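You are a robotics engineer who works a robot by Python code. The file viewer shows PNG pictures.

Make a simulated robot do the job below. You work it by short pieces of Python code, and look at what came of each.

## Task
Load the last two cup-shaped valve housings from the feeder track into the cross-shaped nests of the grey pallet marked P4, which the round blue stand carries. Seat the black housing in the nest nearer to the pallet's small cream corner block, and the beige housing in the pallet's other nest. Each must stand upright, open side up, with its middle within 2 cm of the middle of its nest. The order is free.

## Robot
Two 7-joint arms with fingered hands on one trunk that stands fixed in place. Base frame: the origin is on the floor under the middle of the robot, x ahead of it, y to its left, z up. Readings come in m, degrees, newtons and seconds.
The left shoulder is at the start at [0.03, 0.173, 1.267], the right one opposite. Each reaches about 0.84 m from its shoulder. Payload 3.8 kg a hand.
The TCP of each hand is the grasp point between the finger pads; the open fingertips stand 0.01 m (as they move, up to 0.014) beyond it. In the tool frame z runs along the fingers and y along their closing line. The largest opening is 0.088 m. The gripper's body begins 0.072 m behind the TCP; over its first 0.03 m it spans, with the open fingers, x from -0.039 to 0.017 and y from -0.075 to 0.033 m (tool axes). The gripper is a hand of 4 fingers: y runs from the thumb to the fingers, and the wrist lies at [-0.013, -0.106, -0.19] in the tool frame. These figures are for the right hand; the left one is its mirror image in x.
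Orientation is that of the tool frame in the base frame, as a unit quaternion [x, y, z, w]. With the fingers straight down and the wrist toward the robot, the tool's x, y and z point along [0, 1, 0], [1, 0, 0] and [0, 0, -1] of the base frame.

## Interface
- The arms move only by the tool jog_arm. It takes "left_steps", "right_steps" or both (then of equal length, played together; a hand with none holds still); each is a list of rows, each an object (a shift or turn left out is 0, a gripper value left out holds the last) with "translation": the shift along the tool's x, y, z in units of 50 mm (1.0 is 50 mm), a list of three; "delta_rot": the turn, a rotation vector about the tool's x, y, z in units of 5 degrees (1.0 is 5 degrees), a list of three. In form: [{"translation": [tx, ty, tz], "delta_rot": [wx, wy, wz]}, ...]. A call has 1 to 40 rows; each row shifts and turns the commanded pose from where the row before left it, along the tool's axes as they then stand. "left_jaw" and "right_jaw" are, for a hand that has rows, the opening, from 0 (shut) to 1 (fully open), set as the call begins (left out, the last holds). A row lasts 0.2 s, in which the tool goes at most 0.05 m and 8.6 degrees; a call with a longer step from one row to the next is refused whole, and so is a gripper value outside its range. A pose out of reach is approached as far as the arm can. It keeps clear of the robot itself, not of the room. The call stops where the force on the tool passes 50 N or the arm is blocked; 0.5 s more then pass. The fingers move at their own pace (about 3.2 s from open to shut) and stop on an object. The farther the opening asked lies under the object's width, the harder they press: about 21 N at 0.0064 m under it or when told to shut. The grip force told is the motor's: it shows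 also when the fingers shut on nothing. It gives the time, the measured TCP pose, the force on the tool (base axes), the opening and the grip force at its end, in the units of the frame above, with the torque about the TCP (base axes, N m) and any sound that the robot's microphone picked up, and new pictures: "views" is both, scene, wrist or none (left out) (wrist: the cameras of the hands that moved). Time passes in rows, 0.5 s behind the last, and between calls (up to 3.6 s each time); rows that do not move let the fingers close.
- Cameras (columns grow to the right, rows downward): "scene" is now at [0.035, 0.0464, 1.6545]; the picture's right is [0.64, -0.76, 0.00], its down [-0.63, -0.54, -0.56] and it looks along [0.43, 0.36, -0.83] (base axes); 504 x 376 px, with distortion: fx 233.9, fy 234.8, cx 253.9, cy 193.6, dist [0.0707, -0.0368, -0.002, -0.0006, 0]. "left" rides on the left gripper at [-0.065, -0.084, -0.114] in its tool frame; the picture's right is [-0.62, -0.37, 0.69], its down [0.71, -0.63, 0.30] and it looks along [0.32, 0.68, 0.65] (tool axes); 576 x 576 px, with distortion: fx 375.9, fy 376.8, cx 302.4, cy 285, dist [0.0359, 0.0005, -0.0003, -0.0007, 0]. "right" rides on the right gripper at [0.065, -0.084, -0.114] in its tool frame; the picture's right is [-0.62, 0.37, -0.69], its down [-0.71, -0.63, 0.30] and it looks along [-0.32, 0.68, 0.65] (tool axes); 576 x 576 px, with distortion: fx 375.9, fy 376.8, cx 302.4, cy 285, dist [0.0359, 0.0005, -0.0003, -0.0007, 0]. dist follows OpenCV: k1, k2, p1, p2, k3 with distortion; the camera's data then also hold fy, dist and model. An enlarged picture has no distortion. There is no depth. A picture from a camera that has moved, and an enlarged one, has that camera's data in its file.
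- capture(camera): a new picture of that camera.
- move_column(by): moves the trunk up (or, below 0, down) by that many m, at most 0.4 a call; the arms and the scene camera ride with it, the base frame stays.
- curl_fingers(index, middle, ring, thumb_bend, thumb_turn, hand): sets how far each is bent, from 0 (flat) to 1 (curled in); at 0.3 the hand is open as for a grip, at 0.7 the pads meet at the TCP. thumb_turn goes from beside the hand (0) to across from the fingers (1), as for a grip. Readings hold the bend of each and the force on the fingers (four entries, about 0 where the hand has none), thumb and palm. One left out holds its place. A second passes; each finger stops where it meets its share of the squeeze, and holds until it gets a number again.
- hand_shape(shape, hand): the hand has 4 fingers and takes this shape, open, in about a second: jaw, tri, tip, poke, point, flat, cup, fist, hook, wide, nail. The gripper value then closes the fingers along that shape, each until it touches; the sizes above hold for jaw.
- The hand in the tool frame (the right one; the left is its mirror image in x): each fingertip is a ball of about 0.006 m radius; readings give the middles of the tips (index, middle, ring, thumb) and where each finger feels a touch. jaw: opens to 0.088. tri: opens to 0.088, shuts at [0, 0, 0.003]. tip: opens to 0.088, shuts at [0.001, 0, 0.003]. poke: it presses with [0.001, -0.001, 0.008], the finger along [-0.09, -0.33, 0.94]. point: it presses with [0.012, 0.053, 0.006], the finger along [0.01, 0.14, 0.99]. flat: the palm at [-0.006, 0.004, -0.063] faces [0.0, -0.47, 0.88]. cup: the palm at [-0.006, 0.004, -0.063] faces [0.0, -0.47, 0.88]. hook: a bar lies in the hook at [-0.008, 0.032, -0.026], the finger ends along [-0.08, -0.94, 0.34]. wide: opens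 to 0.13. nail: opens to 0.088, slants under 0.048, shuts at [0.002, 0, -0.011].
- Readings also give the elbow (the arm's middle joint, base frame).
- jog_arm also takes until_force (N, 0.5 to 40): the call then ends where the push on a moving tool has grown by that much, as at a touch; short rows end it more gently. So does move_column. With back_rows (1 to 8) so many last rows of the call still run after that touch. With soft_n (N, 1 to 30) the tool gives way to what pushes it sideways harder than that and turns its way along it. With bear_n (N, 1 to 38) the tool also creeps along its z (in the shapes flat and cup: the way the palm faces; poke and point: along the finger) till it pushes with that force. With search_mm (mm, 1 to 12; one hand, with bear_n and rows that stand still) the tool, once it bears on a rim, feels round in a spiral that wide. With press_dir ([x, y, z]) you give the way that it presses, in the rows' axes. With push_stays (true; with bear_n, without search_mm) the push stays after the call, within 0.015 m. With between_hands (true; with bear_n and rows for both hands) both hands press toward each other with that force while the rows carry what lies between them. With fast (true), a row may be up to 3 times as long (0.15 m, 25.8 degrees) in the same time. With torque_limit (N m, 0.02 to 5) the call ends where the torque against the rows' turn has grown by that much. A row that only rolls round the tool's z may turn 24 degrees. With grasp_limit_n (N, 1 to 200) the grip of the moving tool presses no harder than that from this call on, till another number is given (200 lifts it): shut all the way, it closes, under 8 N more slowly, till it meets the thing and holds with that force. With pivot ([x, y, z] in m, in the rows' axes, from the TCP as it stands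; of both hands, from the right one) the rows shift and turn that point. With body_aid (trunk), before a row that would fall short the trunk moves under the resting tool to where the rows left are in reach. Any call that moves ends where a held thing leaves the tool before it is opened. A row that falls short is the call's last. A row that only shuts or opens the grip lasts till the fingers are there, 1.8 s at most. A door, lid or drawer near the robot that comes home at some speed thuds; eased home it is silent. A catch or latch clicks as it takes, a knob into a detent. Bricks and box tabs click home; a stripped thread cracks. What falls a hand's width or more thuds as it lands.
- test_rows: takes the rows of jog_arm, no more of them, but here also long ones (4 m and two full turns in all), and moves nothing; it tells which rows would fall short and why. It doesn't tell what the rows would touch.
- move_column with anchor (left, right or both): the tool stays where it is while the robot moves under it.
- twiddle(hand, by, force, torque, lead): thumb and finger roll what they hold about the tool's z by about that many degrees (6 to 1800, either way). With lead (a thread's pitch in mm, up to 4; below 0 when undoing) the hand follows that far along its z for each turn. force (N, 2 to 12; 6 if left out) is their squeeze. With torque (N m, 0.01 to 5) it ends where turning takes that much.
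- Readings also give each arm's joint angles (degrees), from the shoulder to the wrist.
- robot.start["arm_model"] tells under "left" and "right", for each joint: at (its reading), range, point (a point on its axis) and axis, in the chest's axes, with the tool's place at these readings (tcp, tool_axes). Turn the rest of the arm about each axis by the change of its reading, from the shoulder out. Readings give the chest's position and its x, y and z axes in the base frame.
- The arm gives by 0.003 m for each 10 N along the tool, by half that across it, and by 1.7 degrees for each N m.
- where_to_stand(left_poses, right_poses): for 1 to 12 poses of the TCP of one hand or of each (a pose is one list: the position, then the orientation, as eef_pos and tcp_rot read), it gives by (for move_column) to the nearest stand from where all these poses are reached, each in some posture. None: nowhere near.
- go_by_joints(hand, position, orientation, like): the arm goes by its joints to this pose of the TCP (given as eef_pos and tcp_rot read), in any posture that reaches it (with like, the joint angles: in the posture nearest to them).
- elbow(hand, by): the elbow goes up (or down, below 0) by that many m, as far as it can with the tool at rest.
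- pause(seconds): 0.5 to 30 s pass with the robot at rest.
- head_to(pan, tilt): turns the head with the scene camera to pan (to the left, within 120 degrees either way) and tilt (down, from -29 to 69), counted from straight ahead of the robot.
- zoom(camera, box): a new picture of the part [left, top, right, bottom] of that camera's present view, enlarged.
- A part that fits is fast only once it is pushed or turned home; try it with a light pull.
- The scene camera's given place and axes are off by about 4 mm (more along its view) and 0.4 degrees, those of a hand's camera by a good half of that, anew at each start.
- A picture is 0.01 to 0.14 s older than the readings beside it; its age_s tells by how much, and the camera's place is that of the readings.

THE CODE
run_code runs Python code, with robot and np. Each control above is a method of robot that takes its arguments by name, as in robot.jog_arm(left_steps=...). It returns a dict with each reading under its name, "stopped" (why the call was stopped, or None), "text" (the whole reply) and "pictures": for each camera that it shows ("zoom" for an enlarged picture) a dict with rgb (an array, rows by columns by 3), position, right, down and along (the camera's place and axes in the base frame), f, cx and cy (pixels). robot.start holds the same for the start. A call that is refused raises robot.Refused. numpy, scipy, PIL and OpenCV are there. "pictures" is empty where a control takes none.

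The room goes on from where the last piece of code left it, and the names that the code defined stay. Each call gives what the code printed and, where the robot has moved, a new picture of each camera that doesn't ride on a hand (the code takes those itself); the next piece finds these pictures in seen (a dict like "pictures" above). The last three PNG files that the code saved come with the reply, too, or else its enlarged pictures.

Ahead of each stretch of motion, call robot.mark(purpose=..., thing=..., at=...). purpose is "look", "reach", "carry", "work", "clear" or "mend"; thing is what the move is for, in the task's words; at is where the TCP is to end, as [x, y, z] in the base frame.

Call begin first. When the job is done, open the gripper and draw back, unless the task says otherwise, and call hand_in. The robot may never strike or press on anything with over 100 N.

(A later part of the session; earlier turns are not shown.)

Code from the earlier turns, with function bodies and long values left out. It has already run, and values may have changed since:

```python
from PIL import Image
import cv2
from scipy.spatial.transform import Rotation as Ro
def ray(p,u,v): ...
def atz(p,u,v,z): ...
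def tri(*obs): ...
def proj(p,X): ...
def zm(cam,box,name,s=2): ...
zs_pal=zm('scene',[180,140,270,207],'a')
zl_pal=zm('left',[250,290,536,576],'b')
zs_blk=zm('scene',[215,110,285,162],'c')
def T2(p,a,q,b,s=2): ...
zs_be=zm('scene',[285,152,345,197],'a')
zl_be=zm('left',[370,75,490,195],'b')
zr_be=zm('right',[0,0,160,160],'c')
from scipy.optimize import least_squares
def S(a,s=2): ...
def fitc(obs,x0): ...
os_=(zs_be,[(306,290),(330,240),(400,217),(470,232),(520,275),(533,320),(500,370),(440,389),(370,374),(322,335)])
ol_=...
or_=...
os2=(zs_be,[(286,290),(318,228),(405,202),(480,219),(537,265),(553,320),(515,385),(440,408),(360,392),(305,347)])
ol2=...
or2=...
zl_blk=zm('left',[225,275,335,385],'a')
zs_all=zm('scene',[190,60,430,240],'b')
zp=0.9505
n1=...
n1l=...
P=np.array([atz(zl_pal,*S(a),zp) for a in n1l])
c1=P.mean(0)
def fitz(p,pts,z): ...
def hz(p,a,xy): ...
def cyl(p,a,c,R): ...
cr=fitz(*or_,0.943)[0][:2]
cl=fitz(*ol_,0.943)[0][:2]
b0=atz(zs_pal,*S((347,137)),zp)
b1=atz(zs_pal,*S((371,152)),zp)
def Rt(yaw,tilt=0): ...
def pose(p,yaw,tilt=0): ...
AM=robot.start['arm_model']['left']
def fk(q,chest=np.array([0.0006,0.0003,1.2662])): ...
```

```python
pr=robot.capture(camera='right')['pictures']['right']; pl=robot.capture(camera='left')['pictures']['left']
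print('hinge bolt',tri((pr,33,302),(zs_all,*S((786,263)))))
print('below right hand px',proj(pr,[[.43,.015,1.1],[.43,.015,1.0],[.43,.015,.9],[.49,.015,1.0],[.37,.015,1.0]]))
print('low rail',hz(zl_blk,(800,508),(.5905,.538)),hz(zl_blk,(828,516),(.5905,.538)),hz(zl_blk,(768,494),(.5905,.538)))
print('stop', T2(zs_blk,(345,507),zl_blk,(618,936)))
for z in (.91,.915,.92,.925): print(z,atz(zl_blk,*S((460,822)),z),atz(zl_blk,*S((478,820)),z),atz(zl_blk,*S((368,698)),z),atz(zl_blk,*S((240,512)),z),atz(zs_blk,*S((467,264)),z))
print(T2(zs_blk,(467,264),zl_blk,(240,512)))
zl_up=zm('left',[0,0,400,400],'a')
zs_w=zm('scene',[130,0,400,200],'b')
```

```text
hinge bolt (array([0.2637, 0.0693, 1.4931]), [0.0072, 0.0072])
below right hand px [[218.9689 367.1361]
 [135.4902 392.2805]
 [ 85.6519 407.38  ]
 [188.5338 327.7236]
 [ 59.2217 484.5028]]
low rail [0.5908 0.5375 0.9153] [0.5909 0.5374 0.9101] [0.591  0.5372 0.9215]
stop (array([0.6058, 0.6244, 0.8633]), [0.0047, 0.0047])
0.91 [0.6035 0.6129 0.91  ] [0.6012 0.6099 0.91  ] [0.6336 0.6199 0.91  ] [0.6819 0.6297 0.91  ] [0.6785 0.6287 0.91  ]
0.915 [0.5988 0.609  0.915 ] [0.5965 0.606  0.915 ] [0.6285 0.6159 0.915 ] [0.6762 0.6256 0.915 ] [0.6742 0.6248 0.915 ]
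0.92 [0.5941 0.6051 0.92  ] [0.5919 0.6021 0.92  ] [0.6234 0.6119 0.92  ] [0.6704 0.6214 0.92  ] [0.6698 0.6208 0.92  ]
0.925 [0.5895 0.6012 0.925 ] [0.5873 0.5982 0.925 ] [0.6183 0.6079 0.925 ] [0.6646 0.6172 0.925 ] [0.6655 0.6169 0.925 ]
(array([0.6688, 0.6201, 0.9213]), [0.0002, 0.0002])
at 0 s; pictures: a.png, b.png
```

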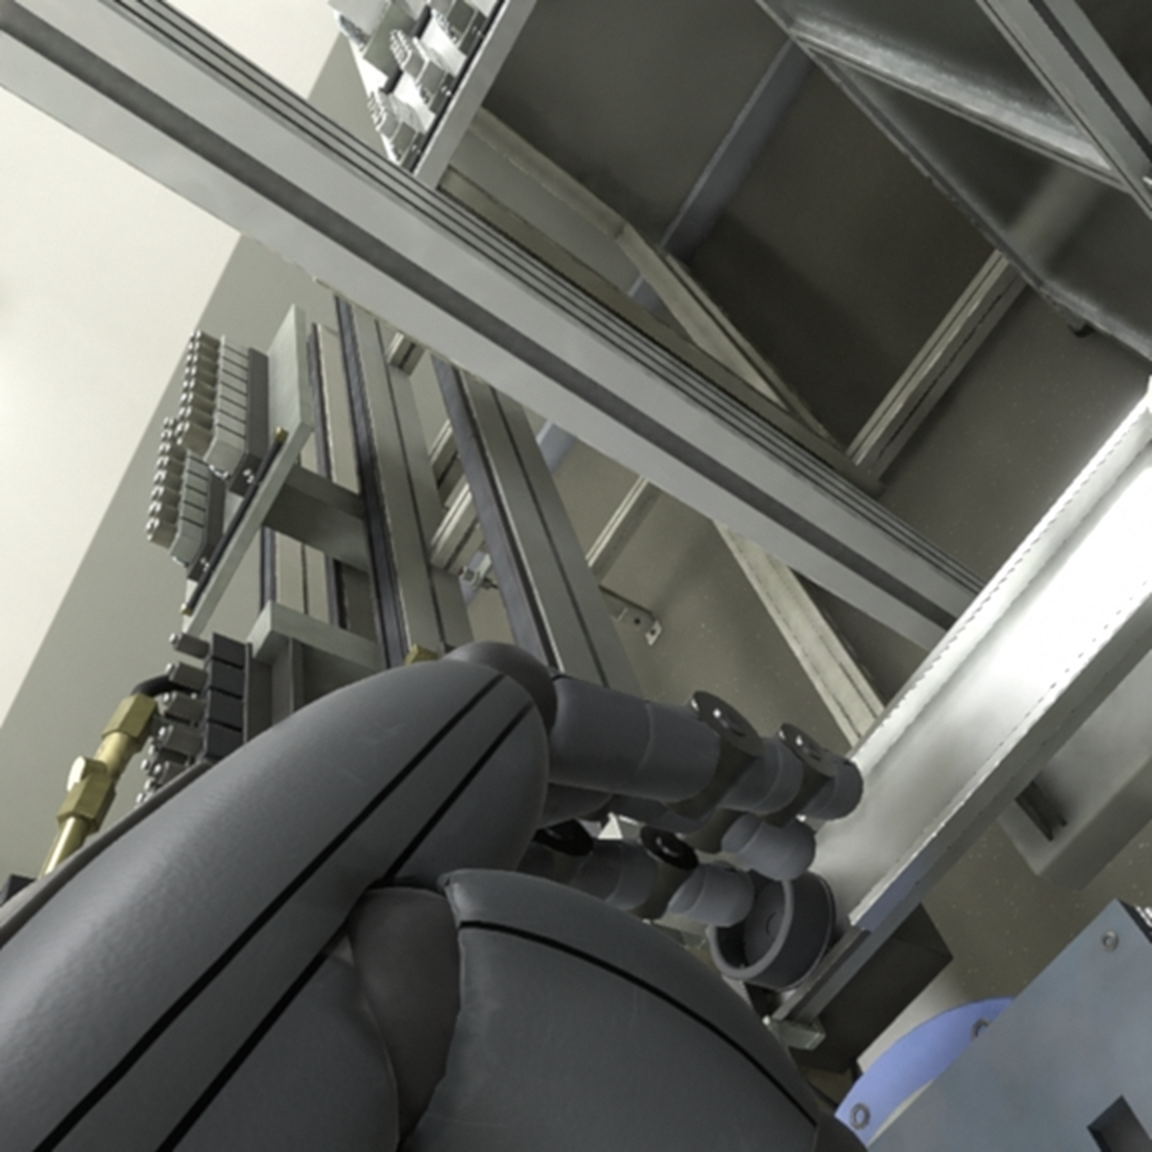

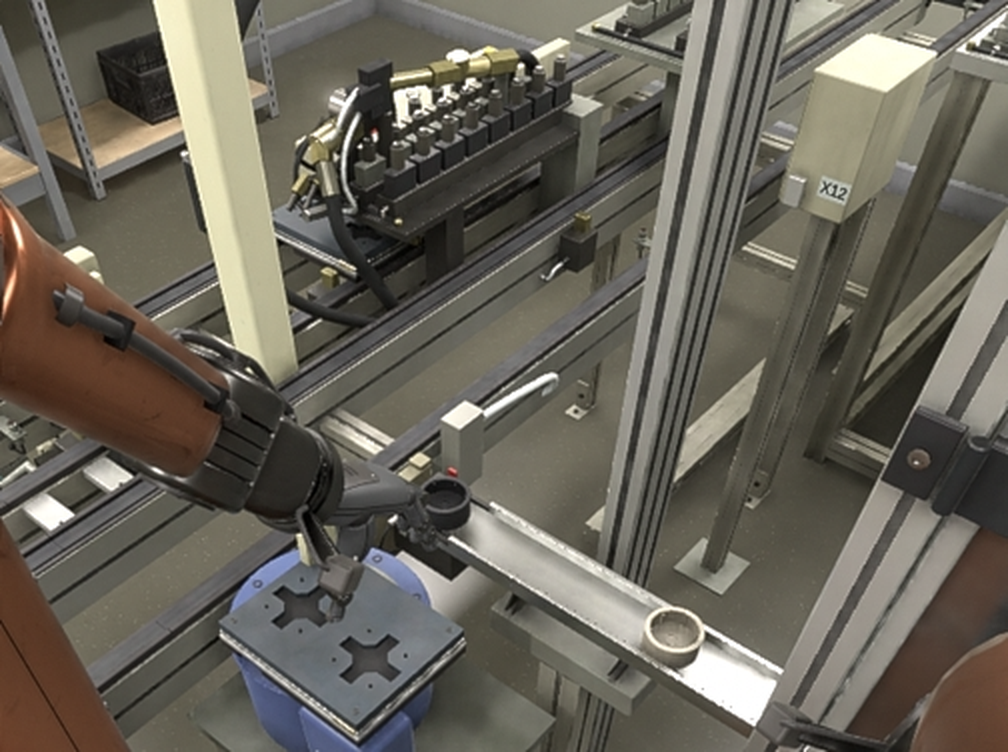

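```python
print('hinge bolt',tri((pr,33,302),(zs_all,*S((548,704)))))
def vint(p,a,q,b):
    o,r=ray(p,*S(a));o2,r2=ray(q,*S(b));t=np.linalg.solve(np.stack([r[:2],-r2[:2]],1),(o2-o)[:2]);return o+t[0]*r,o2+t[1]*r2
print('post',vint(zs_w,(640,300),zl_up,(500,397)),vint(zs_w,(714,300),zl_up,(700,378)))
for z in (0.94,0.96,0.98,1.0,1.02):
    P=np.array([atz(zs_blk,*S(a),z) for a in [(476,62),(546,99),(638,33)]]); print(z,P.round(3).tolist(),(proj(zl_up,P)*2).round().tolist())
zl_box=zm('left',[175,250,255,330],'a')
```

```text
hinge bolt (array([0.4855, 0.1079, 0.8484]), [0.0006, 0.0006])
post (array([0.813 , 0.4657, 1.1369]), array([0.813 , 0.4657, 1.1074])) (array([0.8745, 0.4132, 1.129 ]), array([0.8745, 0.4132, 1.006 ]))
0.94 [[0.729, 0.667, 0.94], [0.729, 0.638, 0.94], [0.775, 0.636, 0.94]] [[606.0, 906.0], [634.0, 869.0], [618.0, 817.0]]
0.96 [[0.709, 0.65, 0.96], [0.71, 0.621, 0.96], [0.754, 0.62, 0.96]] [[599.0, 899.0], [628.0, 861.0], [612.0, 808.0]]
0.98 [[0.69, 0.633, 0.98], [0.69, 0.605, 0.98], [0.733, 0.603, 0.98]] [[592.0, 891.0], [622.0, 852.0], [606.0, 798.0]]
1.0 [[0.67, 0.615, 1.0], [0.671, 0.588, 1.0], [0.712, 0.587, 1.0]] [[584.0, 883.0], [614.0, 842.0], [598.0, 788.0]]
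1.02 [[0.651, 0.598, 1.02], [0.651, 0.572, 1.02], [0.692, 0.57, 1.02]] [[575.0, 873.0], [606.0, 831.0], [590.0, 775.0]]
at 0 s; pictures: a.png
```

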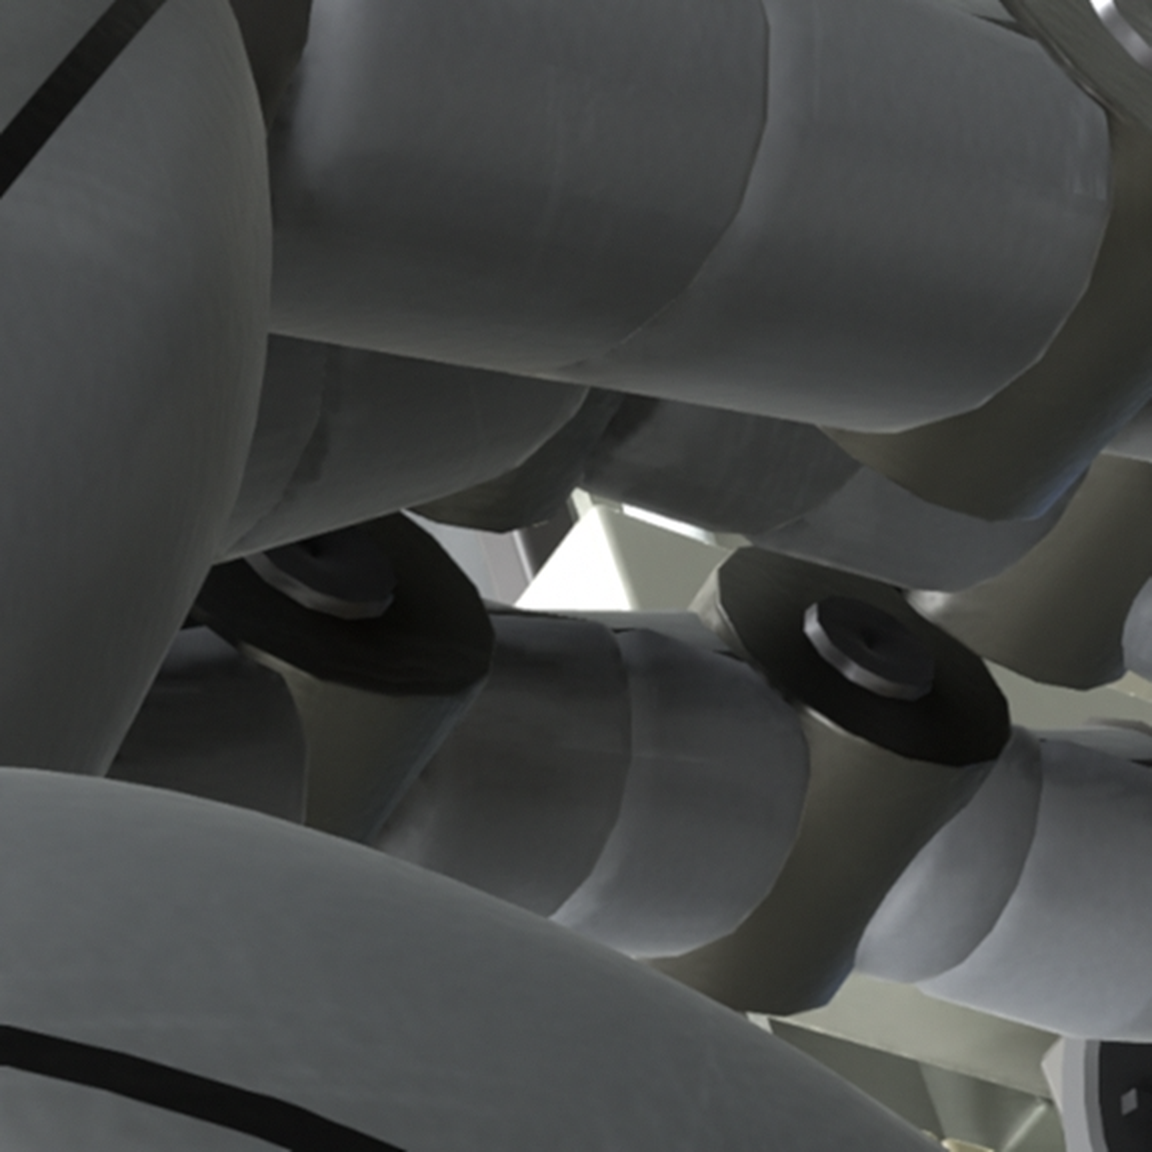

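```python
print('box corner',T2(zs_blk,(638,33),zl_box,(598,505)))
print('hinge leaf',tri((pr,113,336),(zs_all,*S((640,733)))), 'pin',tri((pr,56,315),(zs_all,*S((577,712)))))
def atx(p,a,x):
    o,r=ray(p,*S(a));return o+r*(x-o[0])/r[0]
print([atx(zs_all,a,.4855) for a in [(786,263),(972,272),(912,362)]])
zr_all=zm('right',[0,200,376,576],'a')
```

```text
box corner (array([0.7703, 0.6336, 0.9444]), [0.0008, 0.0008])
hinge leaf (array([0.504 , 0.0346, 0.8624]), [0.0016, 0.0016]) pin (array([0.4803, 0.0846, 0.8745]), [0.0008, 0.0008])
[array([0.4855, 0.1058, 1.3361]), array([0.4855, 0.0367, 1.3683]), array([0.4855, 0.0347, 1.3163])]
at 0 s; pictures: a.png
```

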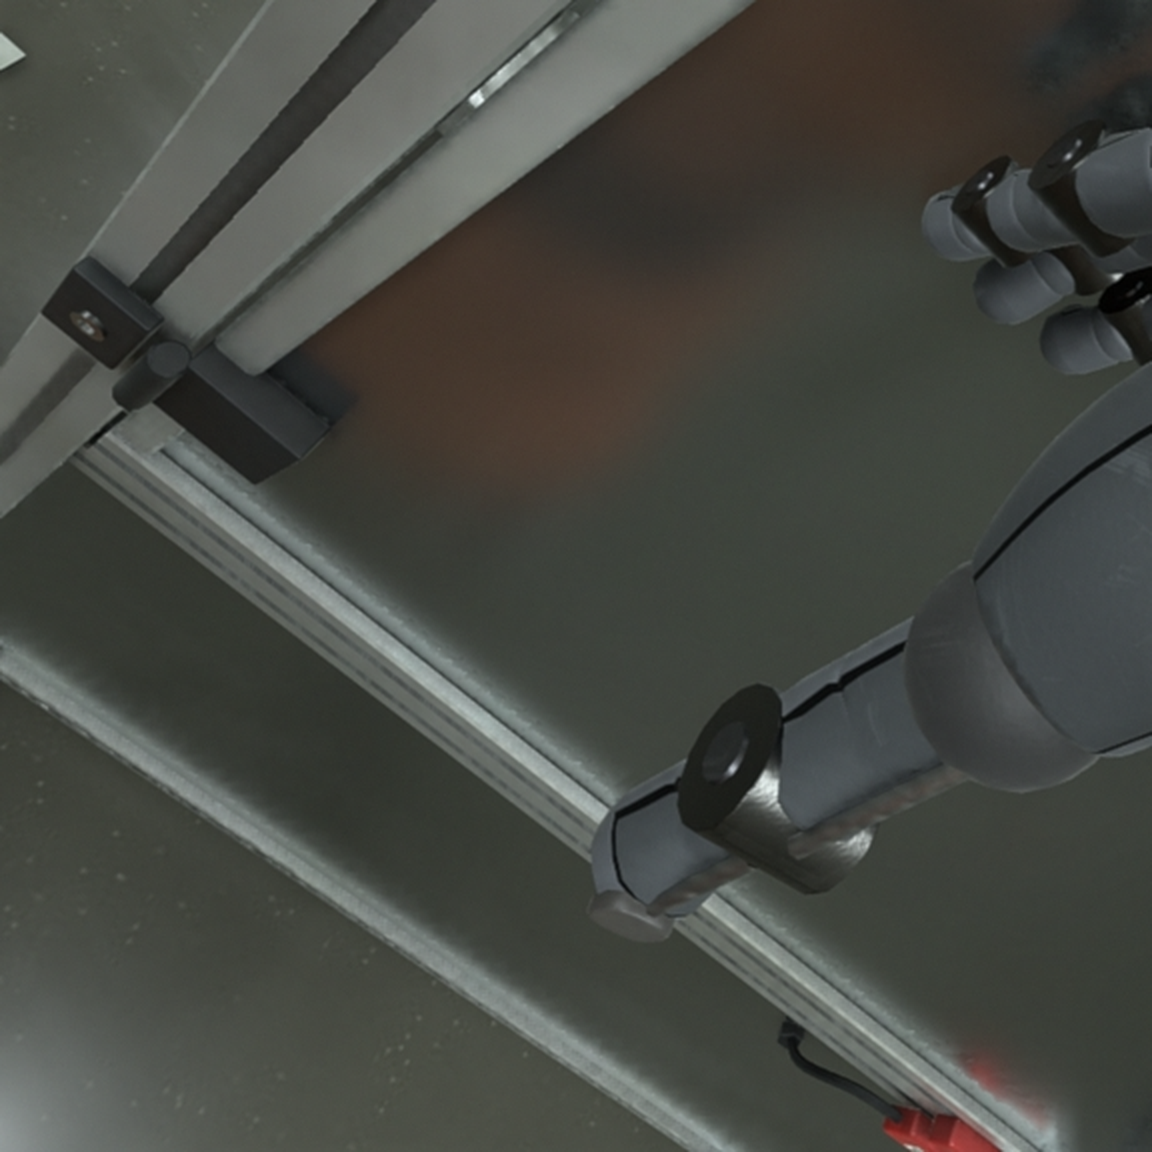

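```python
from scipy.interpolate import CubicSpline
from scipy.spatial.transform import Slerp
def show(r):
    global last; last=r
    for k in ['t','stopped','left_eef_pos','left_tcp_rot','left_contact_force','left_moment','left_opening','left_grip_force','left_finger forces','left_fingertips','left_joint angles','left_elbow','right_eef_pos','right_contact_force','chest position']: print(k,np.array(r.get(k)).tolist())
def rows_from(poses,p0,R0):
    rows=[]
    for p,R in poses:
        rows.append({'translation':(R0.inv().apply(p-p0)/.05).tolist(),'delta_rot':((R0.inv()*R).as_rotvec(degrees=True)/5).tolist()}); p0,R0=p,R
    return rows
from math import comb
def path(ctrl,R1,n,rot=(0,1)):
    p0=np.array(last['left_eef_pos']);R0=Ro.from_quat(last['left_tcp_rot'])
    C=np.array([p0]+[np.array(c,float) for c in ctrl]);m=len(C)-1
    u=np.linspace(0,1,400);B=sum(comb(m,i)*(u**i*(1-u)**(m-i))[:,None]*C[i] for i in range(m+1))
    L=np.r_[0,np.cumsum(np.linalg.norm(np.diff(B,axis=0),axis=1))]
    sl=Slerp([0,1],Ro.concatenate([R0,R1]));out=[]
    for k in range(1,n+1):
        s=.5-.5*np.cos(np.pi*k/n)
        out.append((np.array([np.interp(s*L[-1],L,B[:,j]) for j in range(3)]),sl(np.clip((s-rot[0])/(rot[1]-rot[0]),0,1))))
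    return rows_from(out,p0,R0),out
robot.mark(purpose='reach',thing='beige valve housing',at=[0.355,0.397,1.03])
r=robot.move_column(by=-0.12); show(r)
zs_b2=zm('scene',[190,60,430,240],'a')
print(proj(zs_b2,[[.626,.26,.943],[.626,.573,.943]])*2)
pl=robot.capture(camera='left')['pictures']['left']; Image.fromarray(pl['rgb']).save('b.png')
```

```text
t 2.0
stopped None
left_eef_pos [0.3538, 0.398, 1.0329]
left_tcp_rot [0.708, 0.706, 0.0, 0.001]
left_contact_force [0.0, 0.3, -0.2]
left_moment [0.0, -0.02, 0.03]
left_opening 0.0877
left_grip_force 0.0
left_finger forces [0.1, 0.0, 0.0, 0.1, 0.0, 0.0]
left_fingertips [[-0.0044, 0.0488, 0.0019], [0.0088, 0.0493, 0.0022], [0.0231, 0.0497, 0.0], [-0.0001, -0.0498, 0.0007]]
left_joint angles [44.4, 1.9, 2.4, 129.2, -127.6, -14.5, 83.8]
left_elbow [0.0623, 0.3123, 1.4383]
right_eef_pos [0.4292, 0.0143, 1.029]
right_contact_force [0.0, 0.5, 0.4]
chest position [0.0005, 0.0011, 1.146]
[[538.3245 361.3993]
 [249.4946 205.071 ]]
at 2 s; pictures: scene, a.png, b.png
```

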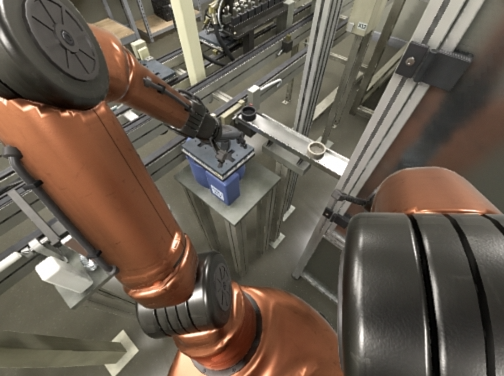

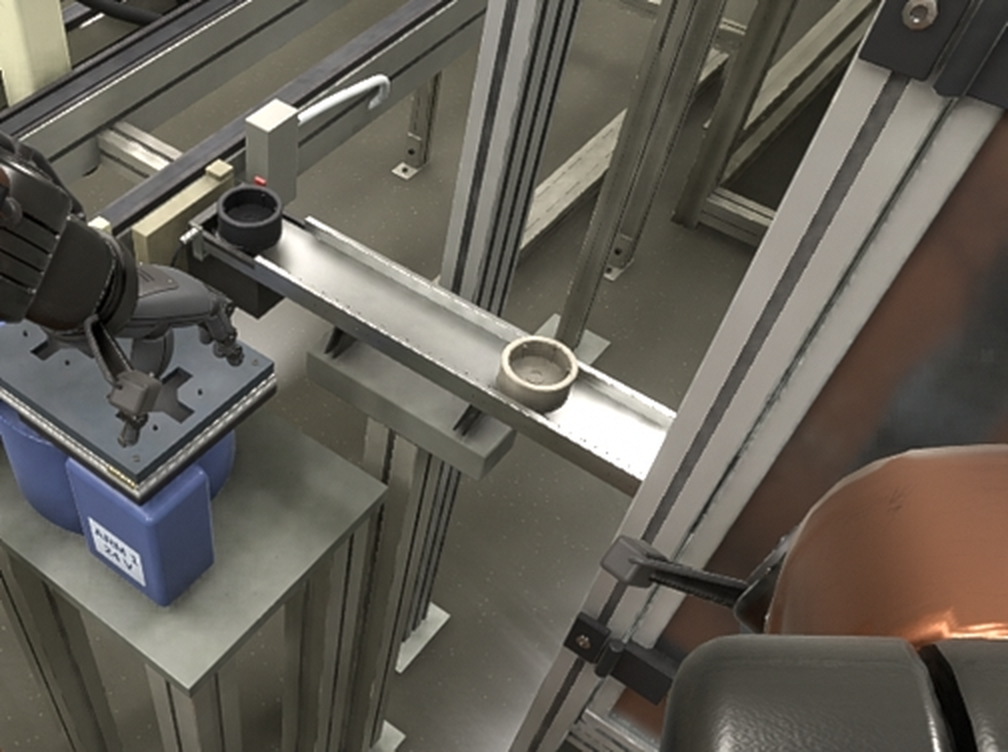

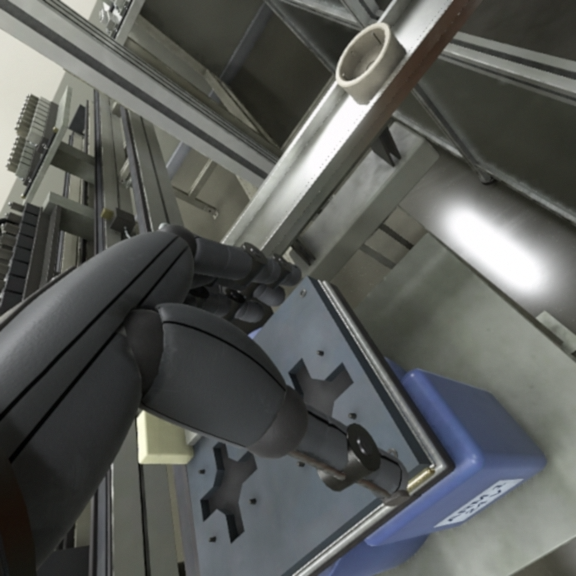

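```python
zl_pal2=zm('left',[120,256,440,576],'a')
zl_be2=zm('left',[315,10,425,120],'b')
zs_blk2=zm('scene',[222,95,278,137],'c')
for name,p,yaw,tilt in [('be',(.626,.256,.937),0,0),('blk',(.628,.570,.936),35,4),('blk',(.628,.570,.936),35,6),('blk',(.628,.570,.936),35,8),('blk',(.628,.570,.936),30,8)]:
    rows,_=path([np.array(p)+[0,0,.09],p],Rt(yaw,tilt),16,(0,.7))
    print(name,yaw,tilt,robot.test_rows(left_steps=rows)['text'])
```

```text
be 0 0 every row is in reach
left fingertips at the last pose, as now bent (base frame): [[0.675, 0.251, 0.933], [0.676, 0.265, 0.932], [0.676, 0.279, 0.935], [0.576, 0.256, 0.934]]
blk 35 4 every row is in reach
left fingertips at the last pose, as now bent (base frame): [[0.67, 0.594, 0.936], [0.663, 0.606, 0.935], [0.655, 0.618, 0.938], [0.587, 0.542, 0.93]]
blk 35 6 every row is in reach
left fingertips at the last pose, as now bent (base frame): [[0.671, 0.594, 0.938], [0.663, 0.606, 0.937], [0.655, 0.618, 0.94], [0.587, 0.542, 0.929]]
blk 35 8 every row is in reach
left fingertips at the last pose, as now bent (base frame): [[0.67, 0.594, 0.94], [0.663, 0.606, 0.939], [0.655, 0.617, 0.942], [0.587, 0.542, 0.927]]
blk 30 8 every row is in reach
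left fingertips at the last pose, as now bent (base frame): [[0.672, 0.591, 0.94], [0.666, 0.603, 0.939], [0.659, 0.615, 0.942], [0.585, 0.546, 0.927]]
at 2 s; pictures: scene, a.png, b.png, c.png
```

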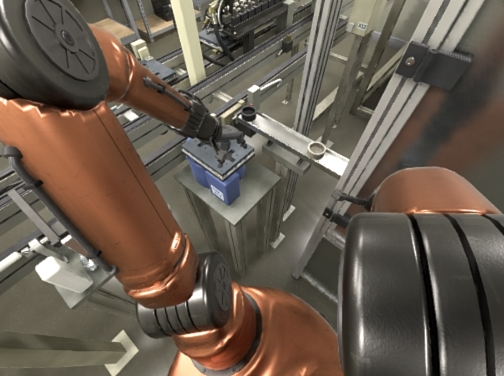

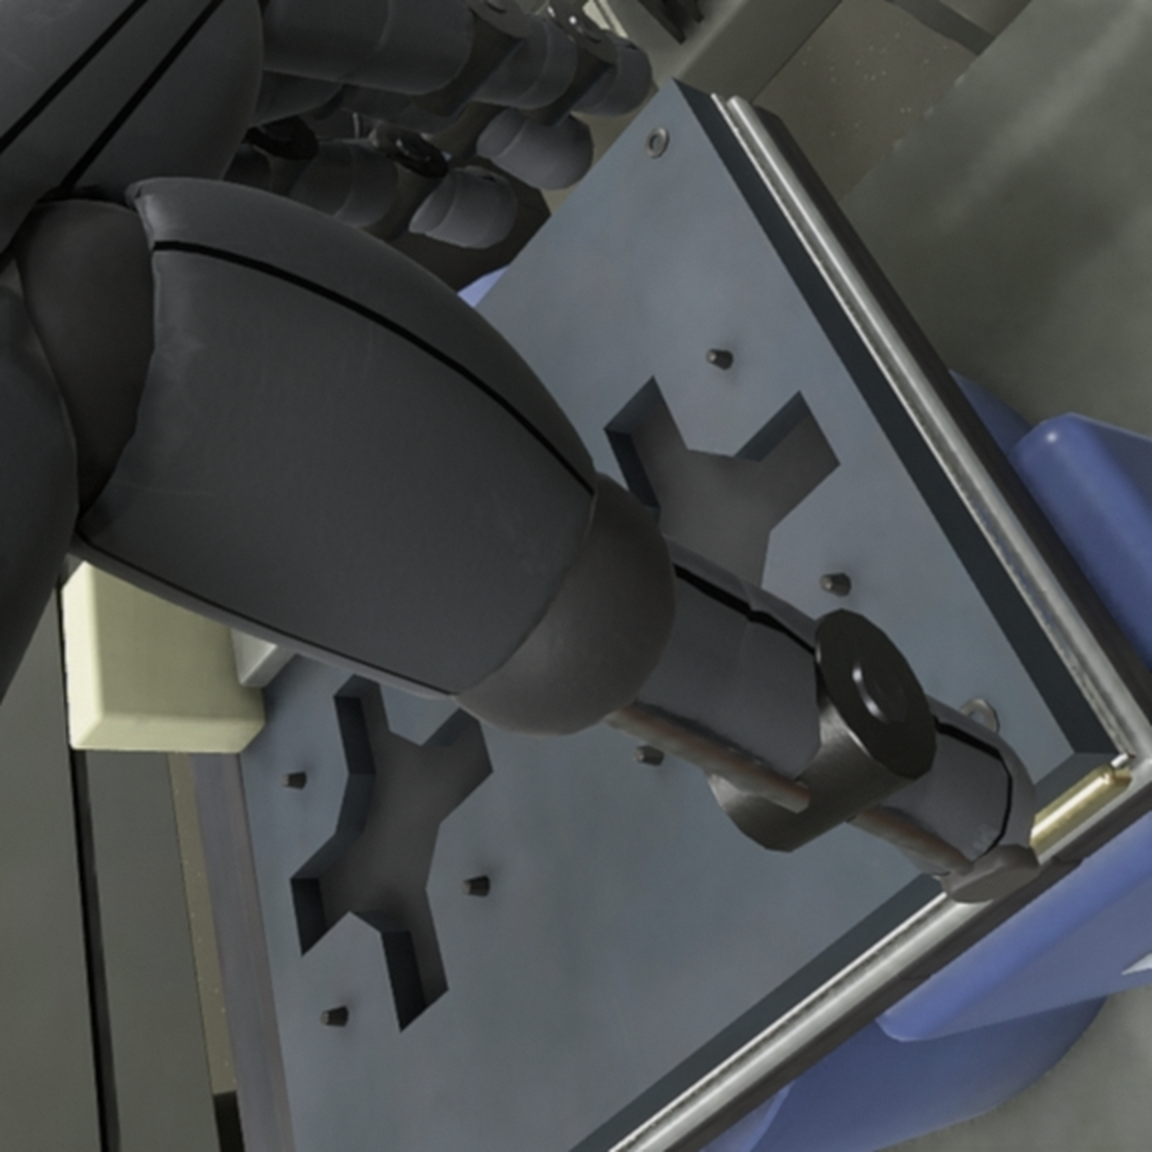

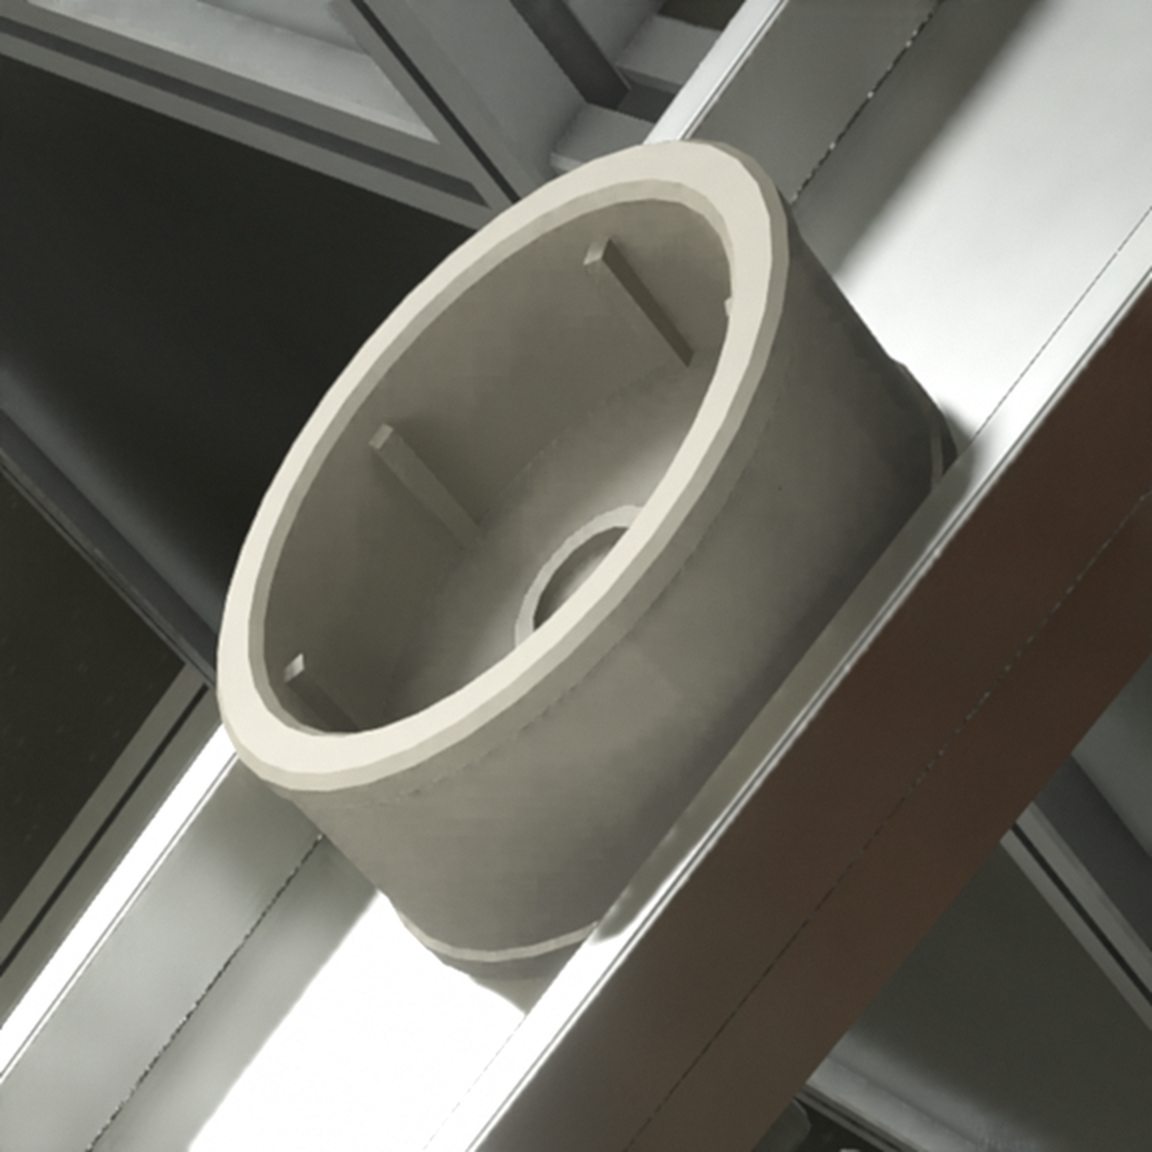

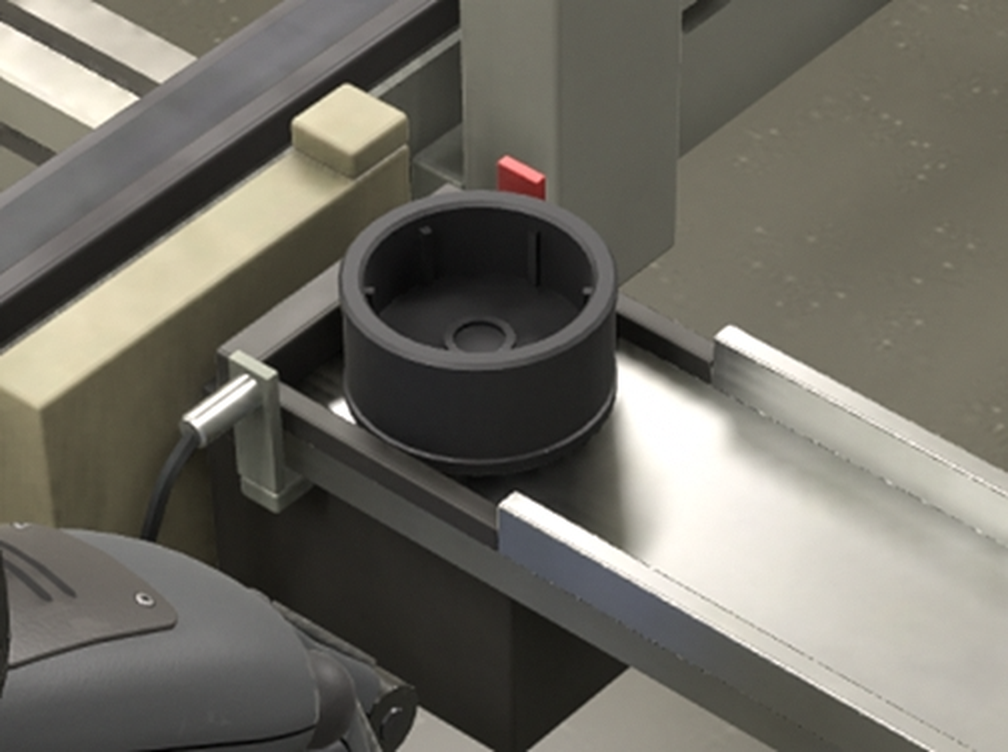

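```python
def T(*o): return tri(*[(o[i],*S(o[i+1])) for i in range(0,len(o),2)])
for a,b,c in [((606,351),(519,417),(604,429)),((640,375),(568,373),(654,375)),((644,463),(724,394),(801,391)),((612,492),(770,459),(840,464)),((784,339),(550,159),(656,142)),((256,315),(357,945),(401,1032)),((288,337),(405,907),(449,991)),((260,232),(237,884),(302,957)),((296,206),(214,818),(290,880))]:
    print(T(zs_pal,a,zl_pal,b,zl_pal2,c),T(zl_pal,b,zl_pal2,c)[0])
n2=[(401,1032),(449,991),(302,957),(290,880),(334,696),(494,771),(427,888),(439,824),(421,745),(390,733),(349,774),(335,833),(349,911),(381,932)]
P=np.array([atz(zl_pal2,*S(a),zp) for a in n2]);print(P,P[6:].mean(0))
print('depth',hz(zl_pal2,(318,879),P[3][:2]),hz(zl_pal2,(360,698),P[4][:2]))
b=atz(zl_pal2,*S((484,885)),zp);print('pin',b,hz(zl_pal2,(467,887),b[:2]))
b=atz(zl_pal2,*S((264,722)),zp);print('block',b,hz(zl_pal2,(100,714),b[:2]))
print('red',T(zs_blk,(507,246),zs_blk2,(503,156)),'rib',T(zl_be,(589,346),zl_be2,(597,252)))
print('beige',fitz(zl_be2,[(247,660),(262,560),(340,405),(450,275),(560,200),(655,178),(722,215),(736,290),(700,410),(600,570),(480,680),(350,735),(275,720)],.943))
print('black',fitz(zs_blk2,[(357,282),(380,235),(470,207),(560,225),(600,275),(570,332),(480,356),(395,334)],.943))
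```

```text
(array([0.4289, 0.4789, 0.9468]), [0.0006, 0.0003, 0.0008]) [0.4285 0.4788 0.9475]
(array([0.4285, 0.4619, 0.9474]), [0.0002, 0.0002, 0.0003]) [0.4284 0.4619 0.9476]
(array([0.4001, 0.4338, 0.9495]), [0.0003, 0.0004, 0.0004]) [0.4005 0.4341 0.9486]
(array([0.3838, 0.4339, 0.9499]), [0.0005, 0.0002, 0.0005]) [0.3836 0.434  0.9498]
(array([0.4727, 0.4347, 0.9474]), [0.0004, 0.0006, 0.0006]) [0.4733 0.435  0.947 ]
(array([0.3599, 0.5801, 0.9506]), [0.0005, 0.0005, 0.0005]) [0.3604 0.5823 0.9485]
(array([0.3601, 0.5642, 0.9502]), [0.0007, 0.0001, 0.0007]) [0.3603 0.5657 0.9485]
(array([0.3876, 0.6081, 0.9495]), [0.0006, 0.0004, 0.0006]) [0.3882 0.6104 0.9476]
(array([0.4038, 0.6073, 0.9497]), [0.0011, 0.0007, 0.0008]) [0.4046 0.6103 0.9472]
[[0.3594 0.5798 0.9505]
 [0.3592 0.5635 0.9505]
 [0.3864 0.6064 0.9505]
 [0.4024 0.6057 0.9505]
 [0.4292 0.5773 0.9505]
 [0.3866 0.5351 0.9505]
 [0.378  0.5625 0.9505]
 [0.3866 0.5543 0.9505]
 [0.4031 0.5535 0.9505]
 [0.4109 0.5619 0.9505]
 [0.411  0.5782 0.9505]
 [0.4027 0.5871 0.9505]
 [0.3865 0.5878 0.9505]
 [0.3779 0.5792 0.9505]] [0.3946 0.5706 0.9505]
depth [0.4022 0.6058 0.9432] [0.429  0.5775 0.9433]
pin [0.3703 0.5465 0.9505] [0.3702 0.5465 0.9547]
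block [0.4395 0.6046 0.9505] [0.4404 0.604  0.9921]
red (array([0.6755, 0.6086, 0.9303]), [0.0, 0.0]) rib (array([0.6471, 0.2384, 0.9336]), [0.0007, 0.0007])
beige (array([0.6256, 0.2622, 0.0265]), np.float64(0.0007))
black (array([0.6253, 0.5721, 0.0264]), np.float64(0.0007))
at 2 s; pictures: none, as the robot has not moved
```

```python
g=np.array([.626,.2565,.937])
robot.mark(purpose='reach',thing='beige valve housing',at=g.tolist())
rows,_=path([g+[-.02,.01,.10],g+[0,0,.04]],Rt(0,0),13)
print(robot.test_rows(left_steps=rows)['text'])
r=robot.jog_arm(left_steps=rows,left_jaw=0.93,views='wrist'); show(r)
pl=r['pictures']['left']
def circ(c,R,z): 
    a=np.linspace(0,2*np.pi,40); return np.stack([c[0]+R*np.cos(a),c[1]+R*np.sin(a),a*0+z],1)
def over(p,curves,name,s=2):
    im=cv2.resize(p['rgb'],None,fx=s,fy=s,interpolation=cv2.INTER_CUBIC)
    for C in curves:
        for u in proj(p,C): cv2.circle(im,(int(round((u[0]+.5)*s-.5)),int(round((u[1]+.5)*s-.5))),2,(255,0,0),-1)
    Image.fromarray(im).save(name+'.png')
z1=zm('left',[220,220,520,520],'a'); over(z1,[circ((.626,.2605),.0262,.943)],'a')
```

```text
every row is in reach
left fingertips at the last pose, as now bent (base frame): [[0.675, 0.252, 0.973], [0.676, 0.266, 0.972], [0.676, 0.28, 0.975], [0.576, 0.257, 0.975]]
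t 5.0
stopped None
left_eef_pos [0.6269, 0.2556, 0.9744]
left_tcp_rot [0.708, 0.707, 0.0, 0.001]
left_contact_force [0.0, 0.7, -0.4]
left_moment [0.03, 0.01, 0.0]
left_opening 0.0806
left_grip_force 0.1
left_finger forces [0.0, 0.0, 0.0, 0.1, 0.0, 0.0]
left_fingertips [[-0.005, 0.0469, 0.0028], [0.0094, 0.0469, 0.0034], [0.0227, 0.0471, -0.0001], [0.0003, -0.0483, 0.0023]]
left_joint angles [-11.6, 47.5, -33.1, 86.7, -134.5, -14.0, 128.9]
left_elbow [0.2866, 0.2108, 1.3441]
right_eef_pos [0.4299, 0.014, 1.0287]
right_contact_force [-1.4, -0.2, 0.4]
chest position [0.0006, 0.0011, 1.1461]
at 5 s; pictures: scene, a.png
```

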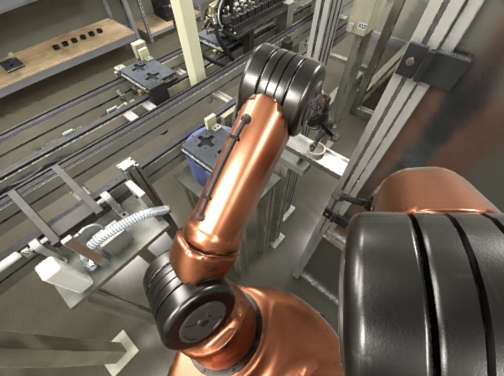

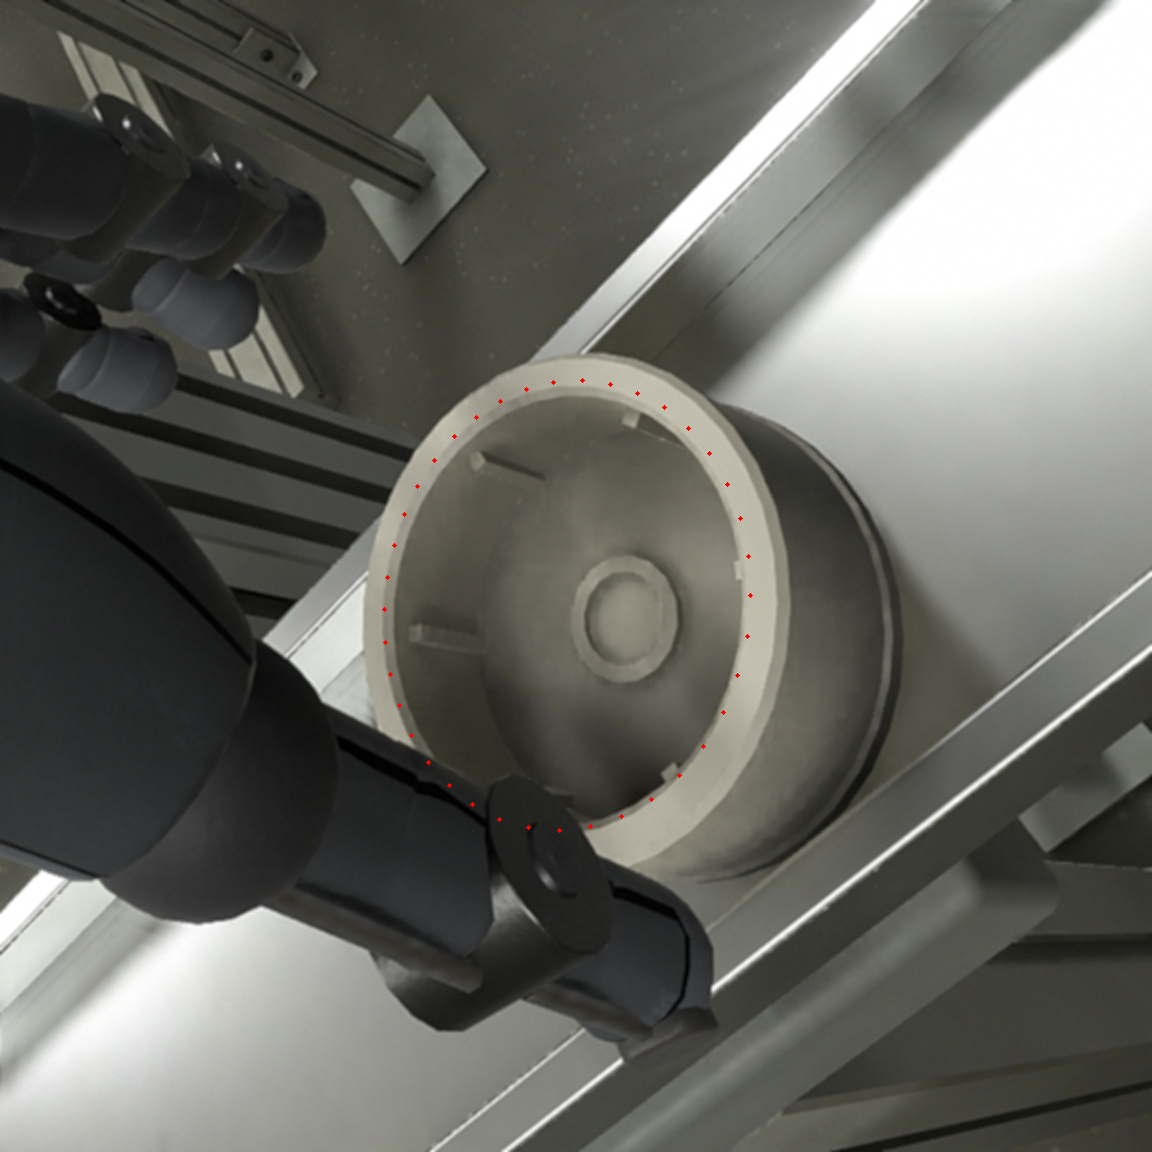

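```python
print(T(z1,(625,619),zl_be,(575,588)),T(z1,(625,619),zl_be,(575,588),zs_be,(406,346)))
rows,_=path([[.626,.2560,.937]],Rt(0,0),5)
r=robot.jog_arm(left_steps=rows,until_force=6); show(r)
if not r['stopped']:
    r=robot.jog_arm(left_steps=[{}],left_jaw=0.0,grasp_limit_n=14,views='wrist'); show(r); print(r['text'][:300])
z2=zm('left',[190,170,490,470],'a'); over(z2,[circ((.626,.2605),.0262,.943)],'a')
zs=zm('scene',[180,110,250,162],'b')
zs=zm('scene',[285,115,355,167],'c')
```

```text
(array([0.6249, 0.2604, 0.9289]), [0.0006, 0.0006]) (array([0.6253, 0.2598, 0.9281]), [0.0007, 0.0012, 0.0014])
t 7.1
stopped None
left_eef_pos [0.625, 0.2563, 0.9384]
left_tcp_rot [0.708, 0.706, 0.0, 0.001]
left_contact_force [0.5, 0.1, -0.8]
left_moment [0.03, -0.02, -0.02]
left_opening 0.0806
left_grip_force 0.0
left_finger forces [0.0, 0.0, 0.0, 0.0, 0.1, 0.0]
left_fingertips [[-0.005, 0.0469, 0.0028], [0.0094, 0.0469, 0.0034], [0.0227, 0.0471, -0.0001], [0.0003, -0.0483, 0.0023]]
left_joint angles [-5.7, 49.6, -26.0, 87.1, -131.8, -8.8, 123.1]
left_elbow [0.2983, 0.2244, 1.3253]
right_eef_pos [0.4299, 0.0141, 1.0287]
right_contact_force [0.2, 0.5, 0.0]
chest position [0.0006, 0.0011, 1.1461]
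t 8.8
stopped None
left_eef_pos [0.6249, 0.2562, 0.9383]
left_tcp_rot [0.708, 0.707, 0.0, 0.001]
left_contact_force [0.4, 1.2, 0.1]
left_moment [0.0, 0.02, -0.01]
left_opening 0.0535
left_grip_force 13.9
left_finger forces [7.4, 4.4, 1.6, 0.0, 12.8, 0.0]
left_fingertips [[-0.0053, 0.0342, 0.0029], [0.0106, 0.0349, 0.0032], [0.0234, 0.031, -0.0001], [-0.0009, -0.0324, 0.0038]]
left_joint angles [-5.7, 49.5, -25.9, 87.1, -131.8, -8.8, 123.0]
left_elbow [0.2958, 0.2272, 1.3237]
right_eef_pos [0.4299, 0.014, 1.0287]
right_contact_force [1.3, -0.7, 0.1]
chest position [0.0007, 0.0011, 1.1461]
t: 8.8
left_eef_pos: [0.6249, 0.2562, 0.9383]
left_tcp_rot: [0.708, 0.707, 0.0, 0.001]
left_contact_force: [0.4, 1.2, 0.1]
left_mean force: [-0.03, 0.0, 0.03]
left_moment: [0.0, 0.02, -0.01]
left_opening: 0.0535
left_grip_force: 13.9
left_shape: jaw
left_bend: [0.44, 0.44, 0.48, 0.48, 0.99]
left_fin
at 9 s; pictures: scene, a.png, b.png, c.png
```

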